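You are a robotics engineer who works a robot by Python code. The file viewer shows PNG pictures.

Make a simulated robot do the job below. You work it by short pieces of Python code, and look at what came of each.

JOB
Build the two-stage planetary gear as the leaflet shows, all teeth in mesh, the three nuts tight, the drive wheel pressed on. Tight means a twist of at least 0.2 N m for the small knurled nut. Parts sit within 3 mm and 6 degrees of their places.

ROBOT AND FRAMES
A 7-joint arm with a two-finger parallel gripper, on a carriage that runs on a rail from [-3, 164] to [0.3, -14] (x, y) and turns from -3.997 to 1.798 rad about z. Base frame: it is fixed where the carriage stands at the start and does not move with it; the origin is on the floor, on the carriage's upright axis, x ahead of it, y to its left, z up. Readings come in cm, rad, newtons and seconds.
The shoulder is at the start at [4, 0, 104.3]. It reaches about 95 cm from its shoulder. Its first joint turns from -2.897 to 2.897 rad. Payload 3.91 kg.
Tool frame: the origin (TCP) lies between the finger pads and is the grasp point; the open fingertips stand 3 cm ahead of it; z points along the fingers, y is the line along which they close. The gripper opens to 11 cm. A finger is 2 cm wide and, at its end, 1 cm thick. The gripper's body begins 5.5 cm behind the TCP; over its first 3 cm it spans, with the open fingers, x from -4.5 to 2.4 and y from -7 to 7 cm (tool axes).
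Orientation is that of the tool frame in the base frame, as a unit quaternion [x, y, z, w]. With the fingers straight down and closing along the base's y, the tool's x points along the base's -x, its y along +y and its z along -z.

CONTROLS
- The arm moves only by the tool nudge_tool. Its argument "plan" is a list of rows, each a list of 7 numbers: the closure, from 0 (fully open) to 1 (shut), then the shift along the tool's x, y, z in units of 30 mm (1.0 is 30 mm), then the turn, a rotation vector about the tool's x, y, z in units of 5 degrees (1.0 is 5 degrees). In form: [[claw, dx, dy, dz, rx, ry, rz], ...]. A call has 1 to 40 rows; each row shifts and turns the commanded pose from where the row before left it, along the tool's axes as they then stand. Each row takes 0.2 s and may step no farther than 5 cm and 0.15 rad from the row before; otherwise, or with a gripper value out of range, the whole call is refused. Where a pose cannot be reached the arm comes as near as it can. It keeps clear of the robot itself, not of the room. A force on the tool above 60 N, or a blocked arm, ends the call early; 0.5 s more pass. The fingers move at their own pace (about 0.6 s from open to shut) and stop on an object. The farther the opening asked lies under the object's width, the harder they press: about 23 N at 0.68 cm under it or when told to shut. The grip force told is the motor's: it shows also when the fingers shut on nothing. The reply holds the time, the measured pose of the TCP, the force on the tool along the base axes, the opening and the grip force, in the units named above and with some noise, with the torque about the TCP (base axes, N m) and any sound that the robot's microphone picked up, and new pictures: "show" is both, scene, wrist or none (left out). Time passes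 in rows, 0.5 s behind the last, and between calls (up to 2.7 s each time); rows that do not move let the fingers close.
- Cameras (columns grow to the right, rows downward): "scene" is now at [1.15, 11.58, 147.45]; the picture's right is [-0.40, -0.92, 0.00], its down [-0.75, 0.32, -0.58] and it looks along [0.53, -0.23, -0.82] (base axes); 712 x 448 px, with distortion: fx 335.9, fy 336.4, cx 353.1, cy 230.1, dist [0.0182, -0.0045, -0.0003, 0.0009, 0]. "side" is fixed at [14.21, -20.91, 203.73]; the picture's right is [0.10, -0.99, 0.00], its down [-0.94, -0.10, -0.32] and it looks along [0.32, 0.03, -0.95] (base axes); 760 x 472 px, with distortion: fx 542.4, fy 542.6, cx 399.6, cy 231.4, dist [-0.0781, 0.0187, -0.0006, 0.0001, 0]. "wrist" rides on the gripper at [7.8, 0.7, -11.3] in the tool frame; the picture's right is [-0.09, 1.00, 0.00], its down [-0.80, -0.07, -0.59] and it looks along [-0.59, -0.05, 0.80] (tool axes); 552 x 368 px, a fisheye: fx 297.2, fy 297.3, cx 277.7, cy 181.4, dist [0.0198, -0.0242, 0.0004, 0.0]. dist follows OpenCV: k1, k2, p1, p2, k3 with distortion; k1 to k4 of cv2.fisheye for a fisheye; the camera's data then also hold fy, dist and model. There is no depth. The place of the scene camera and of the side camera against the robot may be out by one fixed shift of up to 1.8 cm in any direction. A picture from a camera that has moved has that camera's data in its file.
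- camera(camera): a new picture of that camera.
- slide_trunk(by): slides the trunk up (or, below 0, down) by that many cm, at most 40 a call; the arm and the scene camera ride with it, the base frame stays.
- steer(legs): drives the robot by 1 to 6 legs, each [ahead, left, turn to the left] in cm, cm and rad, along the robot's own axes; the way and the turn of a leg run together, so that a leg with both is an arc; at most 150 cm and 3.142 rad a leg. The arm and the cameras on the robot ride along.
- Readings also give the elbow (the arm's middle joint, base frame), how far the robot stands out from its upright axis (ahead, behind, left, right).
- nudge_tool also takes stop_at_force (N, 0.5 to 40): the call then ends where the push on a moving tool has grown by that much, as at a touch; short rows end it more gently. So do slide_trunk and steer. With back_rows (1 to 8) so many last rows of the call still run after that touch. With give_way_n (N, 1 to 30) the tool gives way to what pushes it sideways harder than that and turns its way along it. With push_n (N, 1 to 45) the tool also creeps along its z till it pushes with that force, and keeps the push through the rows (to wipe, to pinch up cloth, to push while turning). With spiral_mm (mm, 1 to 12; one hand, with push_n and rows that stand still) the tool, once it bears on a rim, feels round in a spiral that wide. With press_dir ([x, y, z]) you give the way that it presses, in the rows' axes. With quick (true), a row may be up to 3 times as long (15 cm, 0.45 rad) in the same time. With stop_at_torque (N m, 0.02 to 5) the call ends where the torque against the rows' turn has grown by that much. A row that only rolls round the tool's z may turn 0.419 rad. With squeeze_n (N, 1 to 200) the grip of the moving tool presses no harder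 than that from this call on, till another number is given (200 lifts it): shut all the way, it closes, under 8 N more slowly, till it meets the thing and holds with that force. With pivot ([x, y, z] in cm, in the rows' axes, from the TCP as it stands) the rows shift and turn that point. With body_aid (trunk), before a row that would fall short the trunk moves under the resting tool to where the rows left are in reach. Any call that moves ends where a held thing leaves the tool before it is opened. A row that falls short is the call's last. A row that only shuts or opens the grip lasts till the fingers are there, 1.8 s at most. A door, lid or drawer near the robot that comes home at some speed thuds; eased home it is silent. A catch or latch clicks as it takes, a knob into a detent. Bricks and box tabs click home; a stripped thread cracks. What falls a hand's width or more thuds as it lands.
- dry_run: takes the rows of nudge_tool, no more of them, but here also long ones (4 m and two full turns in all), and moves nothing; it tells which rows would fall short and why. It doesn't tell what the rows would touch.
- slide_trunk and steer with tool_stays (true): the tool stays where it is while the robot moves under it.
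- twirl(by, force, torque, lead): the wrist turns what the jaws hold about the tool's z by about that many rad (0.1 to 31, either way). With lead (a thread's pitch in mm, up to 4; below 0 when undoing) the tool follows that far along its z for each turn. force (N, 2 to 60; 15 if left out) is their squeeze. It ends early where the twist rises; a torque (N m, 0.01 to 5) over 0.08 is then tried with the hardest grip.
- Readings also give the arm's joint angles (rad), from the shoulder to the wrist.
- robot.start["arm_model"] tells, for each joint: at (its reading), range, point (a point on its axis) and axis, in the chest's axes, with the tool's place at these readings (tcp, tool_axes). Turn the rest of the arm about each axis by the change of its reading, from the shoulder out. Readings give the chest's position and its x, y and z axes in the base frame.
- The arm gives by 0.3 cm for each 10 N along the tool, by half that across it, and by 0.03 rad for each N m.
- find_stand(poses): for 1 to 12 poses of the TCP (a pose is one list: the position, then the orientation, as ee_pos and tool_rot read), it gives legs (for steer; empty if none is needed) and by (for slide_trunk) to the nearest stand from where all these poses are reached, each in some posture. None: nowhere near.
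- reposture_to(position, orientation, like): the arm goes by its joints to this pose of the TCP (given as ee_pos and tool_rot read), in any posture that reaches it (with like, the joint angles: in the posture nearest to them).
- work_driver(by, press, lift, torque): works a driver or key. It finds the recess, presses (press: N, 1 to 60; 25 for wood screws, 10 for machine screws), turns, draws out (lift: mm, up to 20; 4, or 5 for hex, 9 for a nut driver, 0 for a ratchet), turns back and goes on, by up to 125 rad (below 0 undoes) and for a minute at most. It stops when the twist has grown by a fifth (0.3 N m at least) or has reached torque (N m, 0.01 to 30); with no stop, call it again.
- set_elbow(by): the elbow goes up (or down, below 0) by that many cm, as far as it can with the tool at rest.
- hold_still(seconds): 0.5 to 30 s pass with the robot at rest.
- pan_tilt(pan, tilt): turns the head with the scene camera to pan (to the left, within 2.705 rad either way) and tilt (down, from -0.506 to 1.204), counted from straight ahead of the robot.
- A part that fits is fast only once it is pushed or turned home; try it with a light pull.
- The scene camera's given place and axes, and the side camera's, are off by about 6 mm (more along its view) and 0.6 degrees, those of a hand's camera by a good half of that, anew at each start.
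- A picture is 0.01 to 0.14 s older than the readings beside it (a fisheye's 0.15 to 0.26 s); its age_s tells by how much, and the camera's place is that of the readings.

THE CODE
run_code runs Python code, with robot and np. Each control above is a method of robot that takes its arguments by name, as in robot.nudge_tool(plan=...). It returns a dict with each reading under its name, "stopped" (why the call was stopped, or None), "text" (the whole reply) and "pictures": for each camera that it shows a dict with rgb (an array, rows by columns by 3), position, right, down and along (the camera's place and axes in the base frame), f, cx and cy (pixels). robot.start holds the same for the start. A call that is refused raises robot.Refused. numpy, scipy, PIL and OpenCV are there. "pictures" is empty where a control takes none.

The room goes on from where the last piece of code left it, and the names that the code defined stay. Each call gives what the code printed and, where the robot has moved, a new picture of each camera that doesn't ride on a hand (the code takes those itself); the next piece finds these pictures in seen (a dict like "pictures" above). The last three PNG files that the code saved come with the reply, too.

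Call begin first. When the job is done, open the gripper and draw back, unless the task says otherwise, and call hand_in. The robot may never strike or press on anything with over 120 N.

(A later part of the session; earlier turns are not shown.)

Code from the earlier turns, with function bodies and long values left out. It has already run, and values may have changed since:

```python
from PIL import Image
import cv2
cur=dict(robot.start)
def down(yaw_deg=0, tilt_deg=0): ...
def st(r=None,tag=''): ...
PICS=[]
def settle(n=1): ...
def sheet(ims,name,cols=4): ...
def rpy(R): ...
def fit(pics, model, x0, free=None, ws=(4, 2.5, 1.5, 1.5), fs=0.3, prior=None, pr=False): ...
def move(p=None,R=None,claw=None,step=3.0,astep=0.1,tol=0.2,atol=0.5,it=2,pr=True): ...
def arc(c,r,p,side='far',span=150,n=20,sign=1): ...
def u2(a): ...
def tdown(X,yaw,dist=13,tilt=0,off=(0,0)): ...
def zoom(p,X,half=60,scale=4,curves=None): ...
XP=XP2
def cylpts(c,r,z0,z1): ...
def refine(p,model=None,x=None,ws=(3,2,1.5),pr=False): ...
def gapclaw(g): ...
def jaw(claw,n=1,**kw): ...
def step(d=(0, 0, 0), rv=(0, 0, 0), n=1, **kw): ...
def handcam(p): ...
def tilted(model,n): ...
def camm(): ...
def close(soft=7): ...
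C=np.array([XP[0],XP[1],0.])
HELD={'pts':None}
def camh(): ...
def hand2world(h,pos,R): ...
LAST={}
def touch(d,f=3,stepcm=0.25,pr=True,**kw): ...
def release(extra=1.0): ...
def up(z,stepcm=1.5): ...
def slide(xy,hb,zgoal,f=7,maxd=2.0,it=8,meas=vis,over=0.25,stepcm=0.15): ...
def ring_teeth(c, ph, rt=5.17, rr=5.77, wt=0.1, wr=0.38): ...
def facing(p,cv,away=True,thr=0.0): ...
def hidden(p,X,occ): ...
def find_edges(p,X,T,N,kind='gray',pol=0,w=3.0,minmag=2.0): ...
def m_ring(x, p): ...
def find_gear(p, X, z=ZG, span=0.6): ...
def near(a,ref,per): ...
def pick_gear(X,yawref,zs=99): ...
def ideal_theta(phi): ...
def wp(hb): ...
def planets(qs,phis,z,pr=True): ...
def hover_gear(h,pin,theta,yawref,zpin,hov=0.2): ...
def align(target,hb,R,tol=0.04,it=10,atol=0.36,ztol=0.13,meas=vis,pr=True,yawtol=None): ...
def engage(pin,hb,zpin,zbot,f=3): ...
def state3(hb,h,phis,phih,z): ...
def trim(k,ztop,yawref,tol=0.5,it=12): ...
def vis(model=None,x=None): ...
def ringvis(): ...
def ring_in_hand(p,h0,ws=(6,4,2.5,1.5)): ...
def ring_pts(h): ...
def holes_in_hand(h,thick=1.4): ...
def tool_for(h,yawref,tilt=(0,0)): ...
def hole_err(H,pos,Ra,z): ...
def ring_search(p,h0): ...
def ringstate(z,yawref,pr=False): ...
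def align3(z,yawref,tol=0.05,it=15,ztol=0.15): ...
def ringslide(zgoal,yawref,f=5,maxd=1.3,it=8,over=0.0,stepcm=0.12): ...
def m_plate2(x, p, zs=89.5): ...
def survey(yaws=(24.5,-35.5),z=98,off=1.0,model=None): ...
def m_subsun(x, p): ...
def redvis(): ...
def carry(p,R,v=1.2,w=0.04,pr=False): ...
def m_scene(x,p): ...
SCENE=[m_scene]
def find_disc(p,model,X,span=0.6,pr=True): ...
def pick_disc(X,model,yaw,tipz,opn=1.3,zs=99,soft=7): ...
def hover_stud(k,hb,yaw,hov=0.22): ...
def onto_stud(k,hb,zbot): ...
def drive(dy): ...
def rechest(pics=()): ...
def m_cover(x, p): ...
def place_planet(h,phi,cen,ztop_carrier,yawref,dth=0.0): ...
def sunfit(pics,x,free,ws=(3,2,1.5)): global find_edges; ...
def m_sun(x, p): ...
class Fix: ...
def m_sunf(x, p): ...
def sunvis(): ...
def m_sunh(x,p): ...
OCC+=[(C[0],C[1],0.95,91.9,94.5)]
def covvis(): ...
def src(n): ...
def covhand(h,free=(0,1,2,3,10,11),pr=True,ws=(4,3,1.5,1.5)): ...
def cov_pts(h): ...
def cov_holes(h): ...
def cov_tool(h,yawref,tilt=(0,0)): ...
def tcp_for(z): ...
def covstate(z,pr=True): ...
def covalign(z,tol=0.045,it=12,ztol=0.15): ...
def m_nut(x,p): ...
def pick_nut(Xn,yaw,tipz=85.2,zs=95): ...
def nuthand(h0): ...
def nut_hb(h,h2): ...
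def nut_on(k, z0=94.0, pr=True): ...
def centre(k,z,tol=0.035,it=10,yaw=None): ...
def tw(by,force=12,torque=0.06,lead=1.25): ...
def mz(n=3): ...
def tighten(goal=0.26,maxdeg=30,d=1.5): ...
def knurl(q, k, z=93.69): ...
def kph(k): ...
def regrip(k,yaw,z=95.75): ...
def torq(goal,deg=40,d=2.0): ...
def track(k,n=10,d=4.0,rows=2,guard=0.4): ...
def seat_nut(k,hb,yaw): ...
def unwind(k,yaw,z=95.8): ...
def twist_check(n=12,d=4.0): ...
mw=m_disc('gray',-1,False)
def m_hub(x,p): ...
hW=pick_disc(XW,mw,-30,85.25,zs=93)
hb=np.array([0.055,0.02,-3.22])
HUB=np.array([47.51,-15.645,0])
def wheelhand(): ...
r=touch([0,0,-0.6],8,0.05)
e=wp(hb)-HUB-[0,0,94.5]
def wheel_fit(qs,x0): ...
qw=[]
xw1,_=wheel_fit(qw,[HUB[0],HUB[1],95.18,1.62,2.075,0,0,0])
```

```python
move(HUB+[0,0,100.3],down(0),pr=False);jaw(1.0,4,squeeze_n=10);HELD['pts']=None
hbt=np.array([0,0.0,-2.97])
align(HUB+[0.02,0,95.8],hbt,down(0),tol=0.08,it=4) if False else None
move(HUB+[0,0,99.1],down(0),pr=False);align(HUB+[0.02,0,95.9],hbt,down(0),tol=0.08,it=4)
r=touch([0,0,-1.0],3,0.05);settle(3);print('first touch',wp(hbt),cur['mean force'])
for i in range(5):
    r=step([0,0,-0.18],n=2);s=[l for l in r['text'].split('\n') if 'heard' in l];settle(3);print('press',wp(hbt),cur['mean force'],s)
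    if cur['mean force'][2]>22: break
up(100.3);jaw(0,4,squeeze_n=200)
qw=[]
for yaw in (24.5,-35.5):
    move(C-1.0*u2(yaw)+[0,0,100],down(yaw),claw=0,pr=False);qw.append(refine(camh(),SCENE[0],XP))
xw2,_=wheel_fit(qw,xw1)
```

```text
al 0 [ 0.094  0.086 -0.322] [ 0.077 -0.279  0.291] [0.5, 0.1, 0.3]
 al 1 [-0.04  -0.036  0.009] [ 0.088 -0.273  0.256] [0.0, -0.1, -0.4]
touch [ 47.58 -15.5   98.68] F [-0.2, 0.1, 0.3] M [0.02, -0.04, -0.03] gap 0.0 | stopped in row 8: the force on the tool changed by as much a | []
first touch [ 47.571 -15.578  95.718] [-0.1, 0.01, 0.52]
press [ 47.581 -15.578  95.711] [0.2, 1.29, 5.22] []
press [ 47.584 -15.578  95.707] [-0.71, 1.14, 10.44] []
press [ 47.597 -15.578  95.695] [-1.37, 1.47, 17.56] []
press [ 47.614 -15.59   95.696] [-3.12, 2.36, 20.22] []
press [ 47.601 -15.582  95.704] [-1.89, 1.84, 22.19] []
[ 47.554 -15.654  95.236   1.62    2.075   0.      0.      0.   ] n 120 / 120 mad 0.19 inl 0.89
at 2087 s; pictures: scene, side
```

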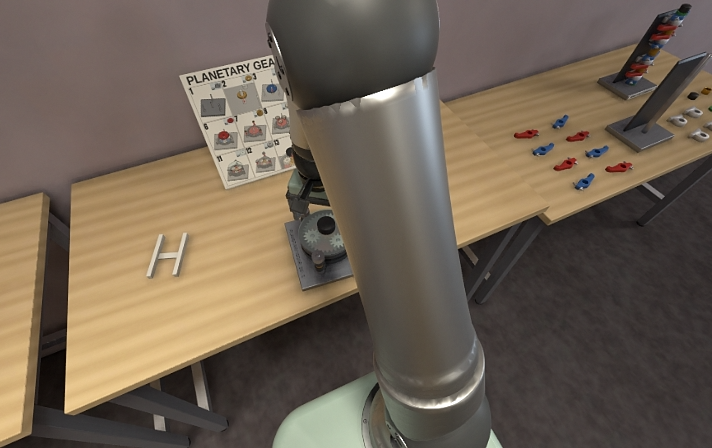

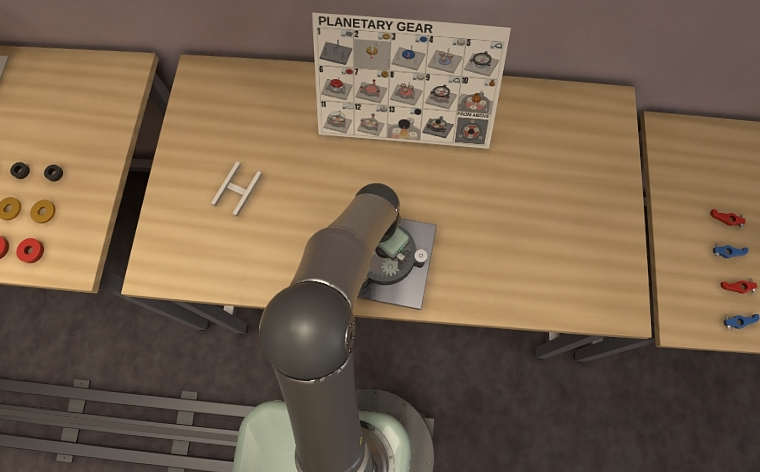

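```python
im=PICS[3]['rgb'][::-1,::-1]
crop=im[205:315,205:315]
A=cv2.resize(crop,None,fx=8,fy=8,interpolation=cv2.INTER_CUBIC)
up(103)
views=[]
for yaw in (-35.5,):
    p_,R_=tdown(C+[0,0,92],yaw,14,25,(0,0));print(p_,rpy(R_))
Image.fromarray(A).save('b5.png')
```

```text
[ 52.353 -19.084 104.688] [  0.   25.  -35.5]
at 2087 s; pictures: scene, side, b5.png
```

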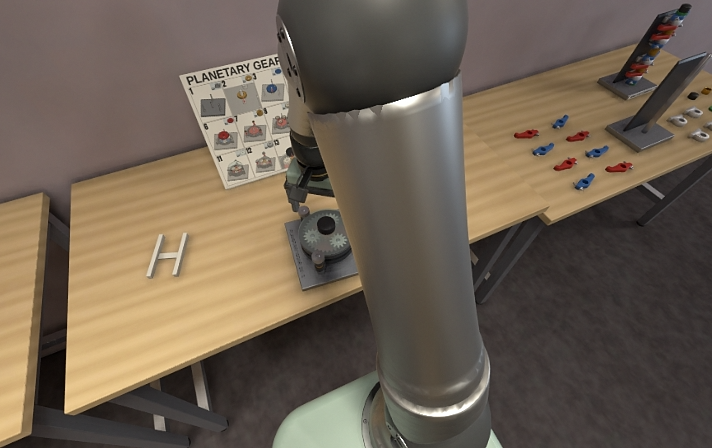

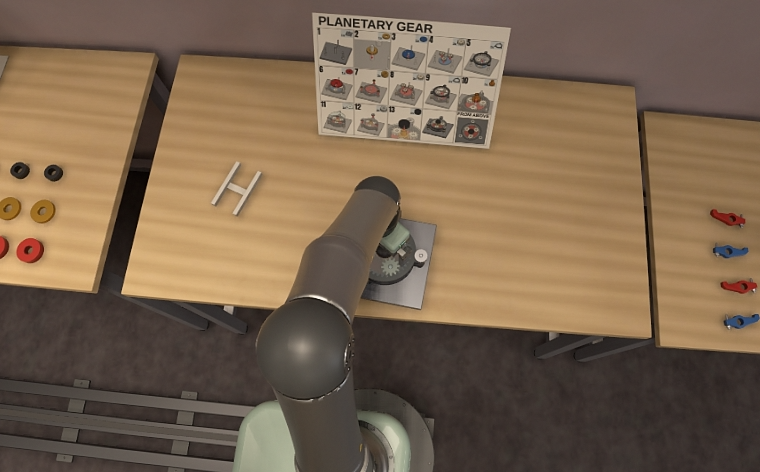

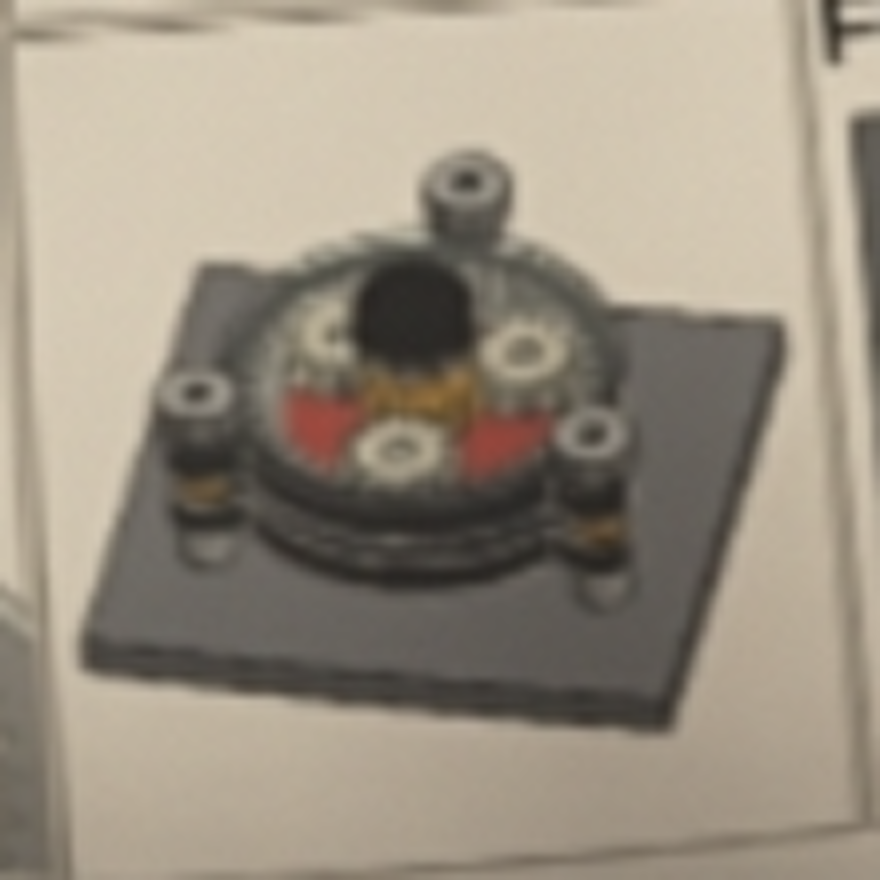

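```python
ims=[]
for yaw in (-35.5,30):
    p_,R_=tdown(C+[0,0,91],yaw,13,-28,(-5,0));print(p_)
    assert p_[2]>99
    move(p_+[0,0,3],R_,claw=0,pr=False);move(p_,R_,pr=False);p=camh();st()
    ims.append(zoom(p,C+[0,0,90.5],130,3.4));up(105)
sheet(ims,'b6.png',2)
move([40,-14,108],down(0),claw=0,pr=False)
move([36,-36,112],down(-20),claw=0)
print(cur['joint angles'])
```

```text
[ 38.974  -9.54  100.131]
 t 2093.1 p [39.13, -9.65, 100.08] rpy [ -0.15 -28.11 -35.38] F [-0.5, 0.2, -0.6] M [0.0, -0.02, 0.0] gap 10.97 gf 0.0 stop None
[ 38.428 -20.907 100.131]
far off [ 38.97 -11.42 104.65] [ 38.428 -20.907 103.131]
far off [ 39.26 -11.57 104.56] [ 38.428 -20.907 100.131]
 t 2096.1 p [39.26, -11.57, 104.56] rpy [ -0.28 -27.98 -23.73] F [0.1, 0.2, -0.5] M [0.01, 0.01, -0.02] gap 10.97 gf 0.1 stop None
 t 2102.9 p [36.14, -35.92, 112.04] rpy [ -0.09  -0.13 -20.15] F [-0.7, -0.1, 0.1] M [-0.02, 0.0, -0.01] gap 10.97 gf 0.1 stop None
[-0.305, 0.168, -0.981, 2.105, 0.173, 0.948, -0.424]
at 2103 s; pictures: scene, side, b6.png
```

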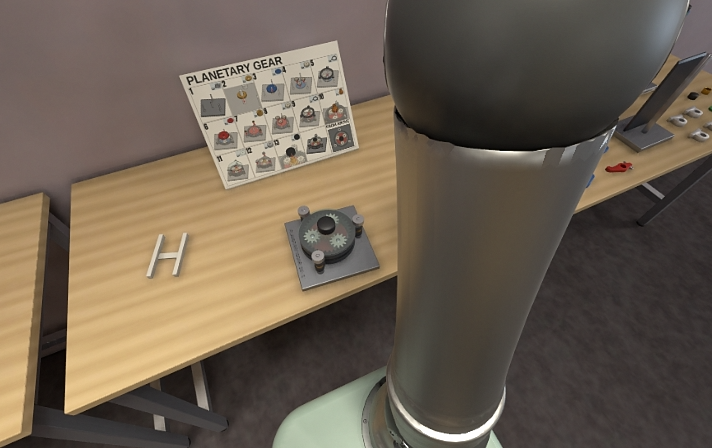

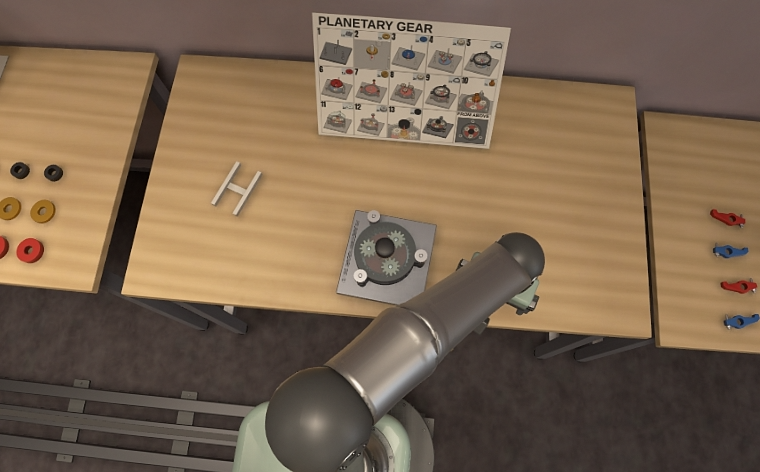

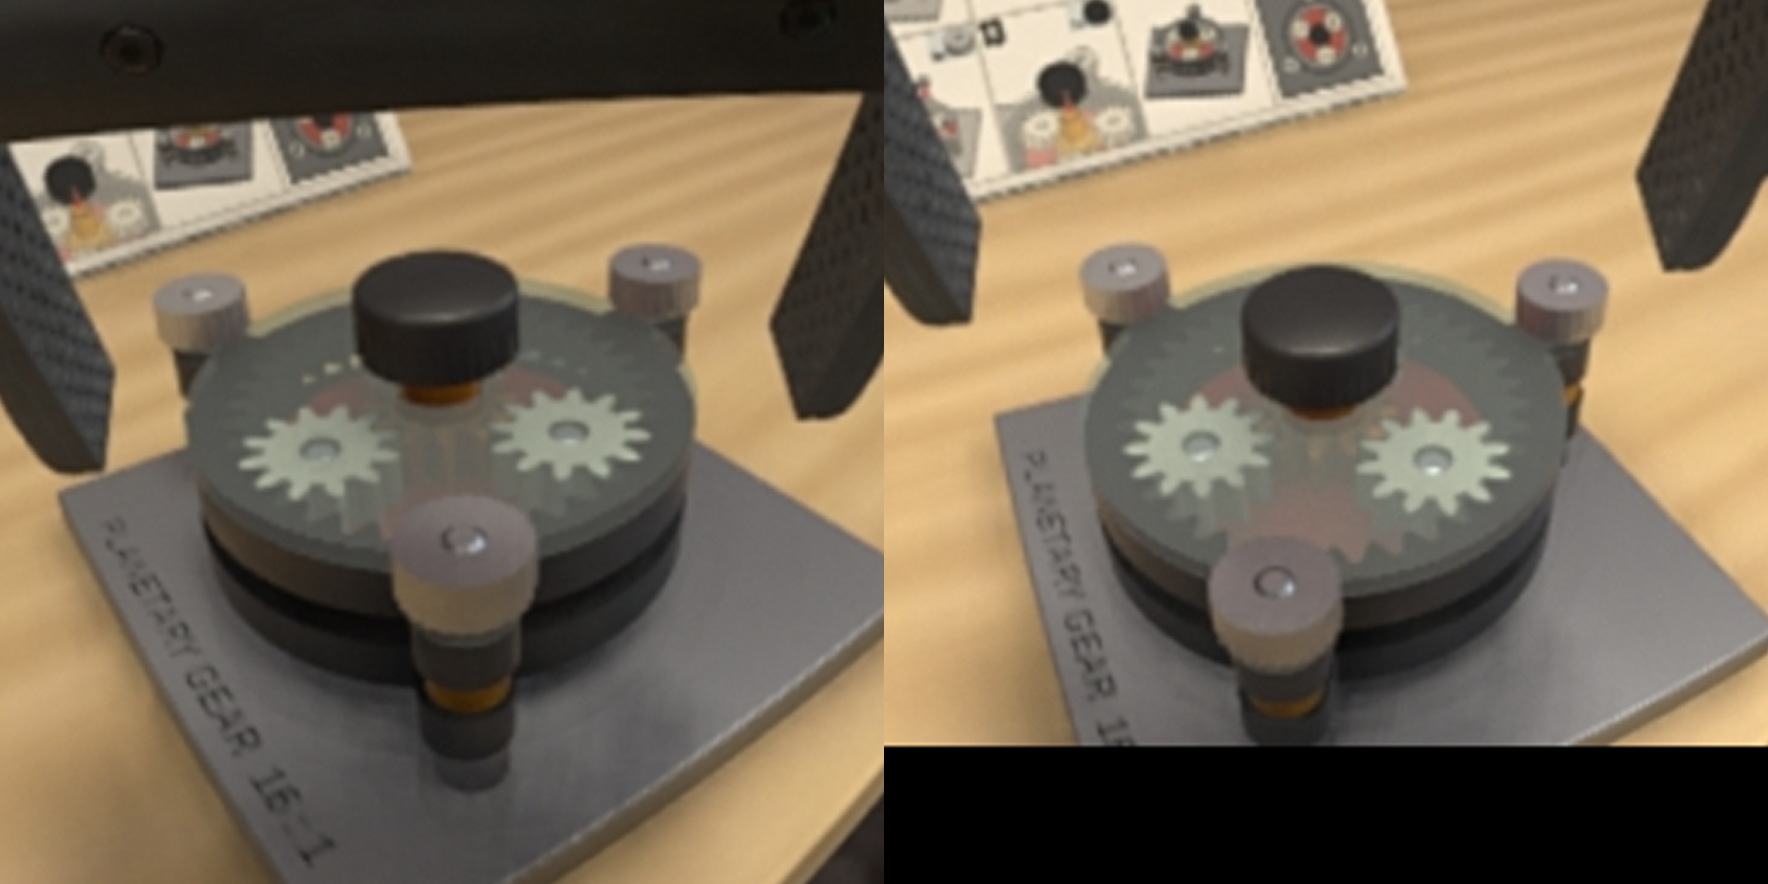

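```python
s0=robot.start['pictures']['side']['rgb'];s1=seen['side']['rgb']
Image.fromarray(np.vstack([s0[:350],s1[:350]])).resize((1520,1400),Image.BICUBIC).save('b7.png')
st()
```

```text
t 2102.9 p [36.14, -35.92, 112.04] rpy [ -0.09  -0.13 -20.15] F [-0.7, -0.1, 0.1] M [-0.02, 0.0, -0.01] gap 10.97 gf 0.1 stop None
at 2103 s; pictures: b7.png
```

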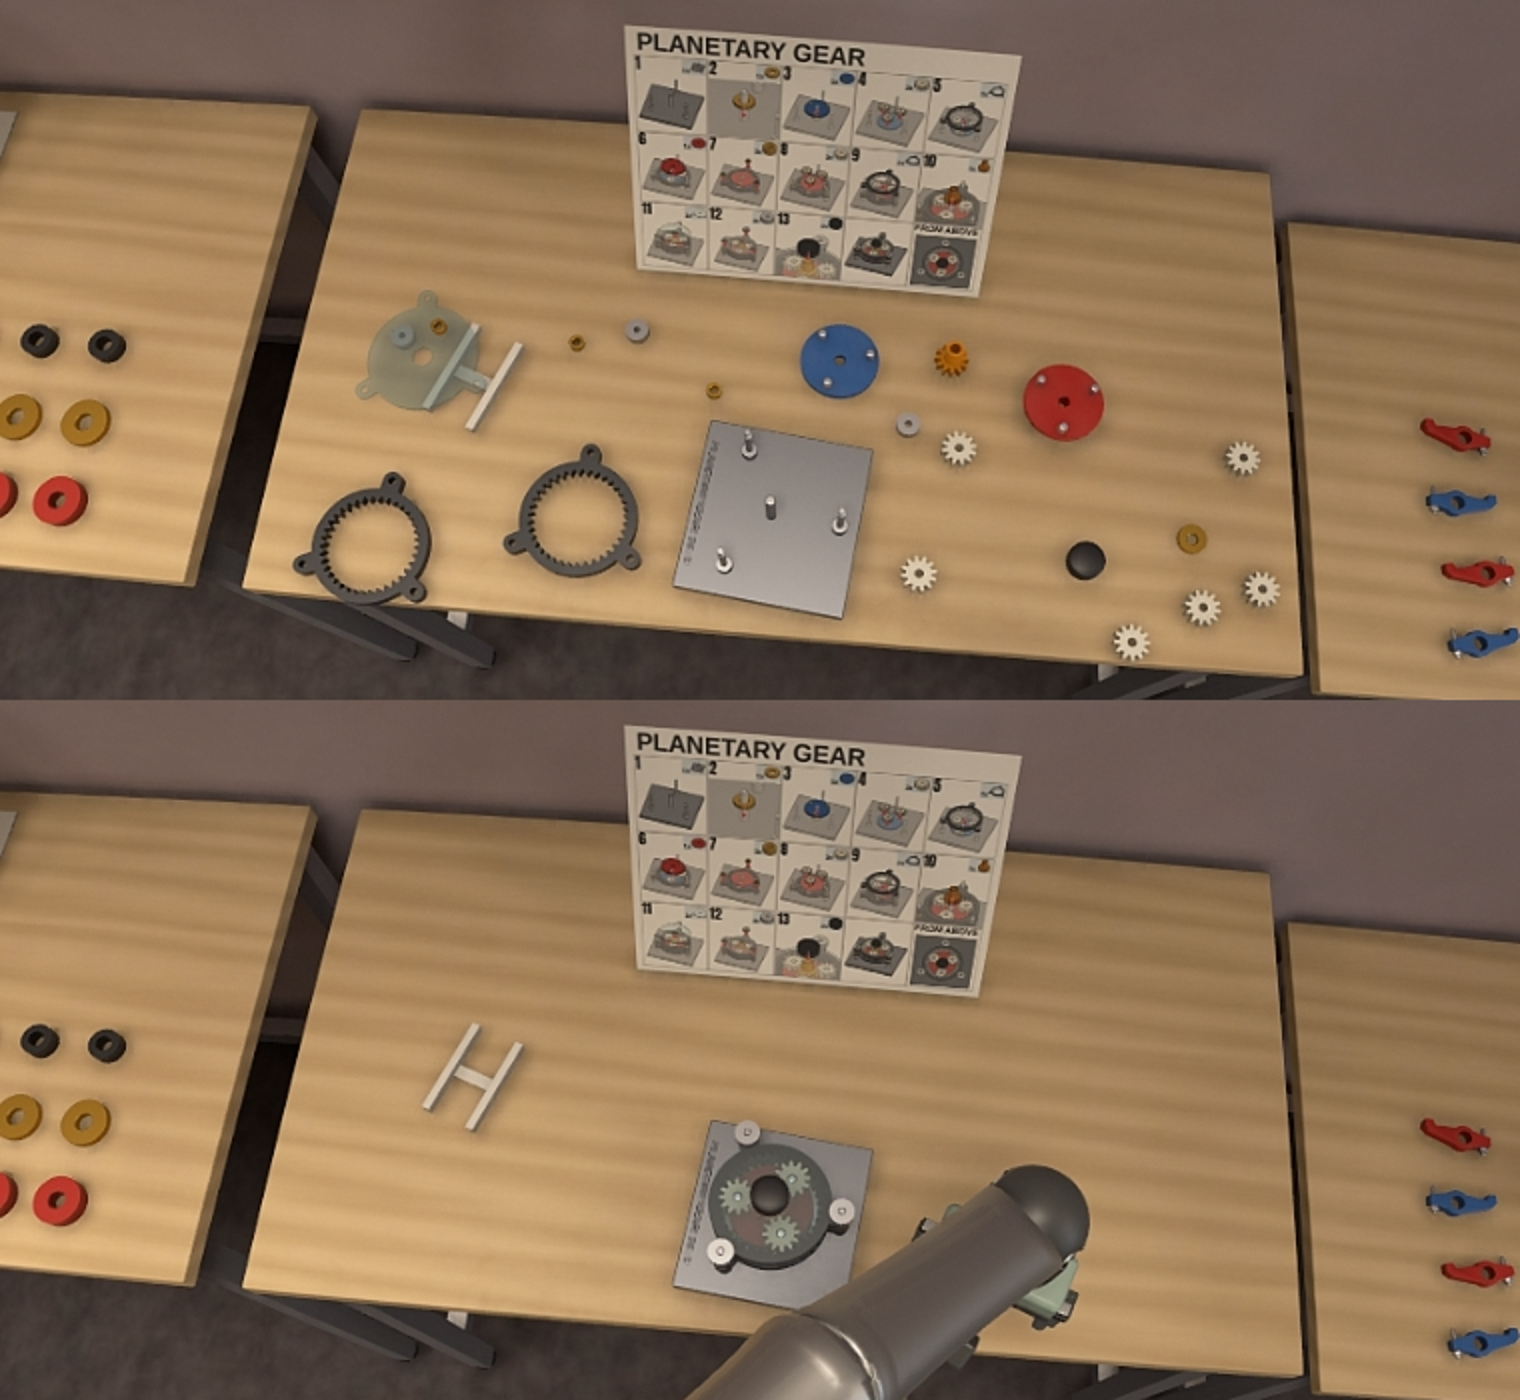

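Request:
hand_in()

```text
Handed in.
```

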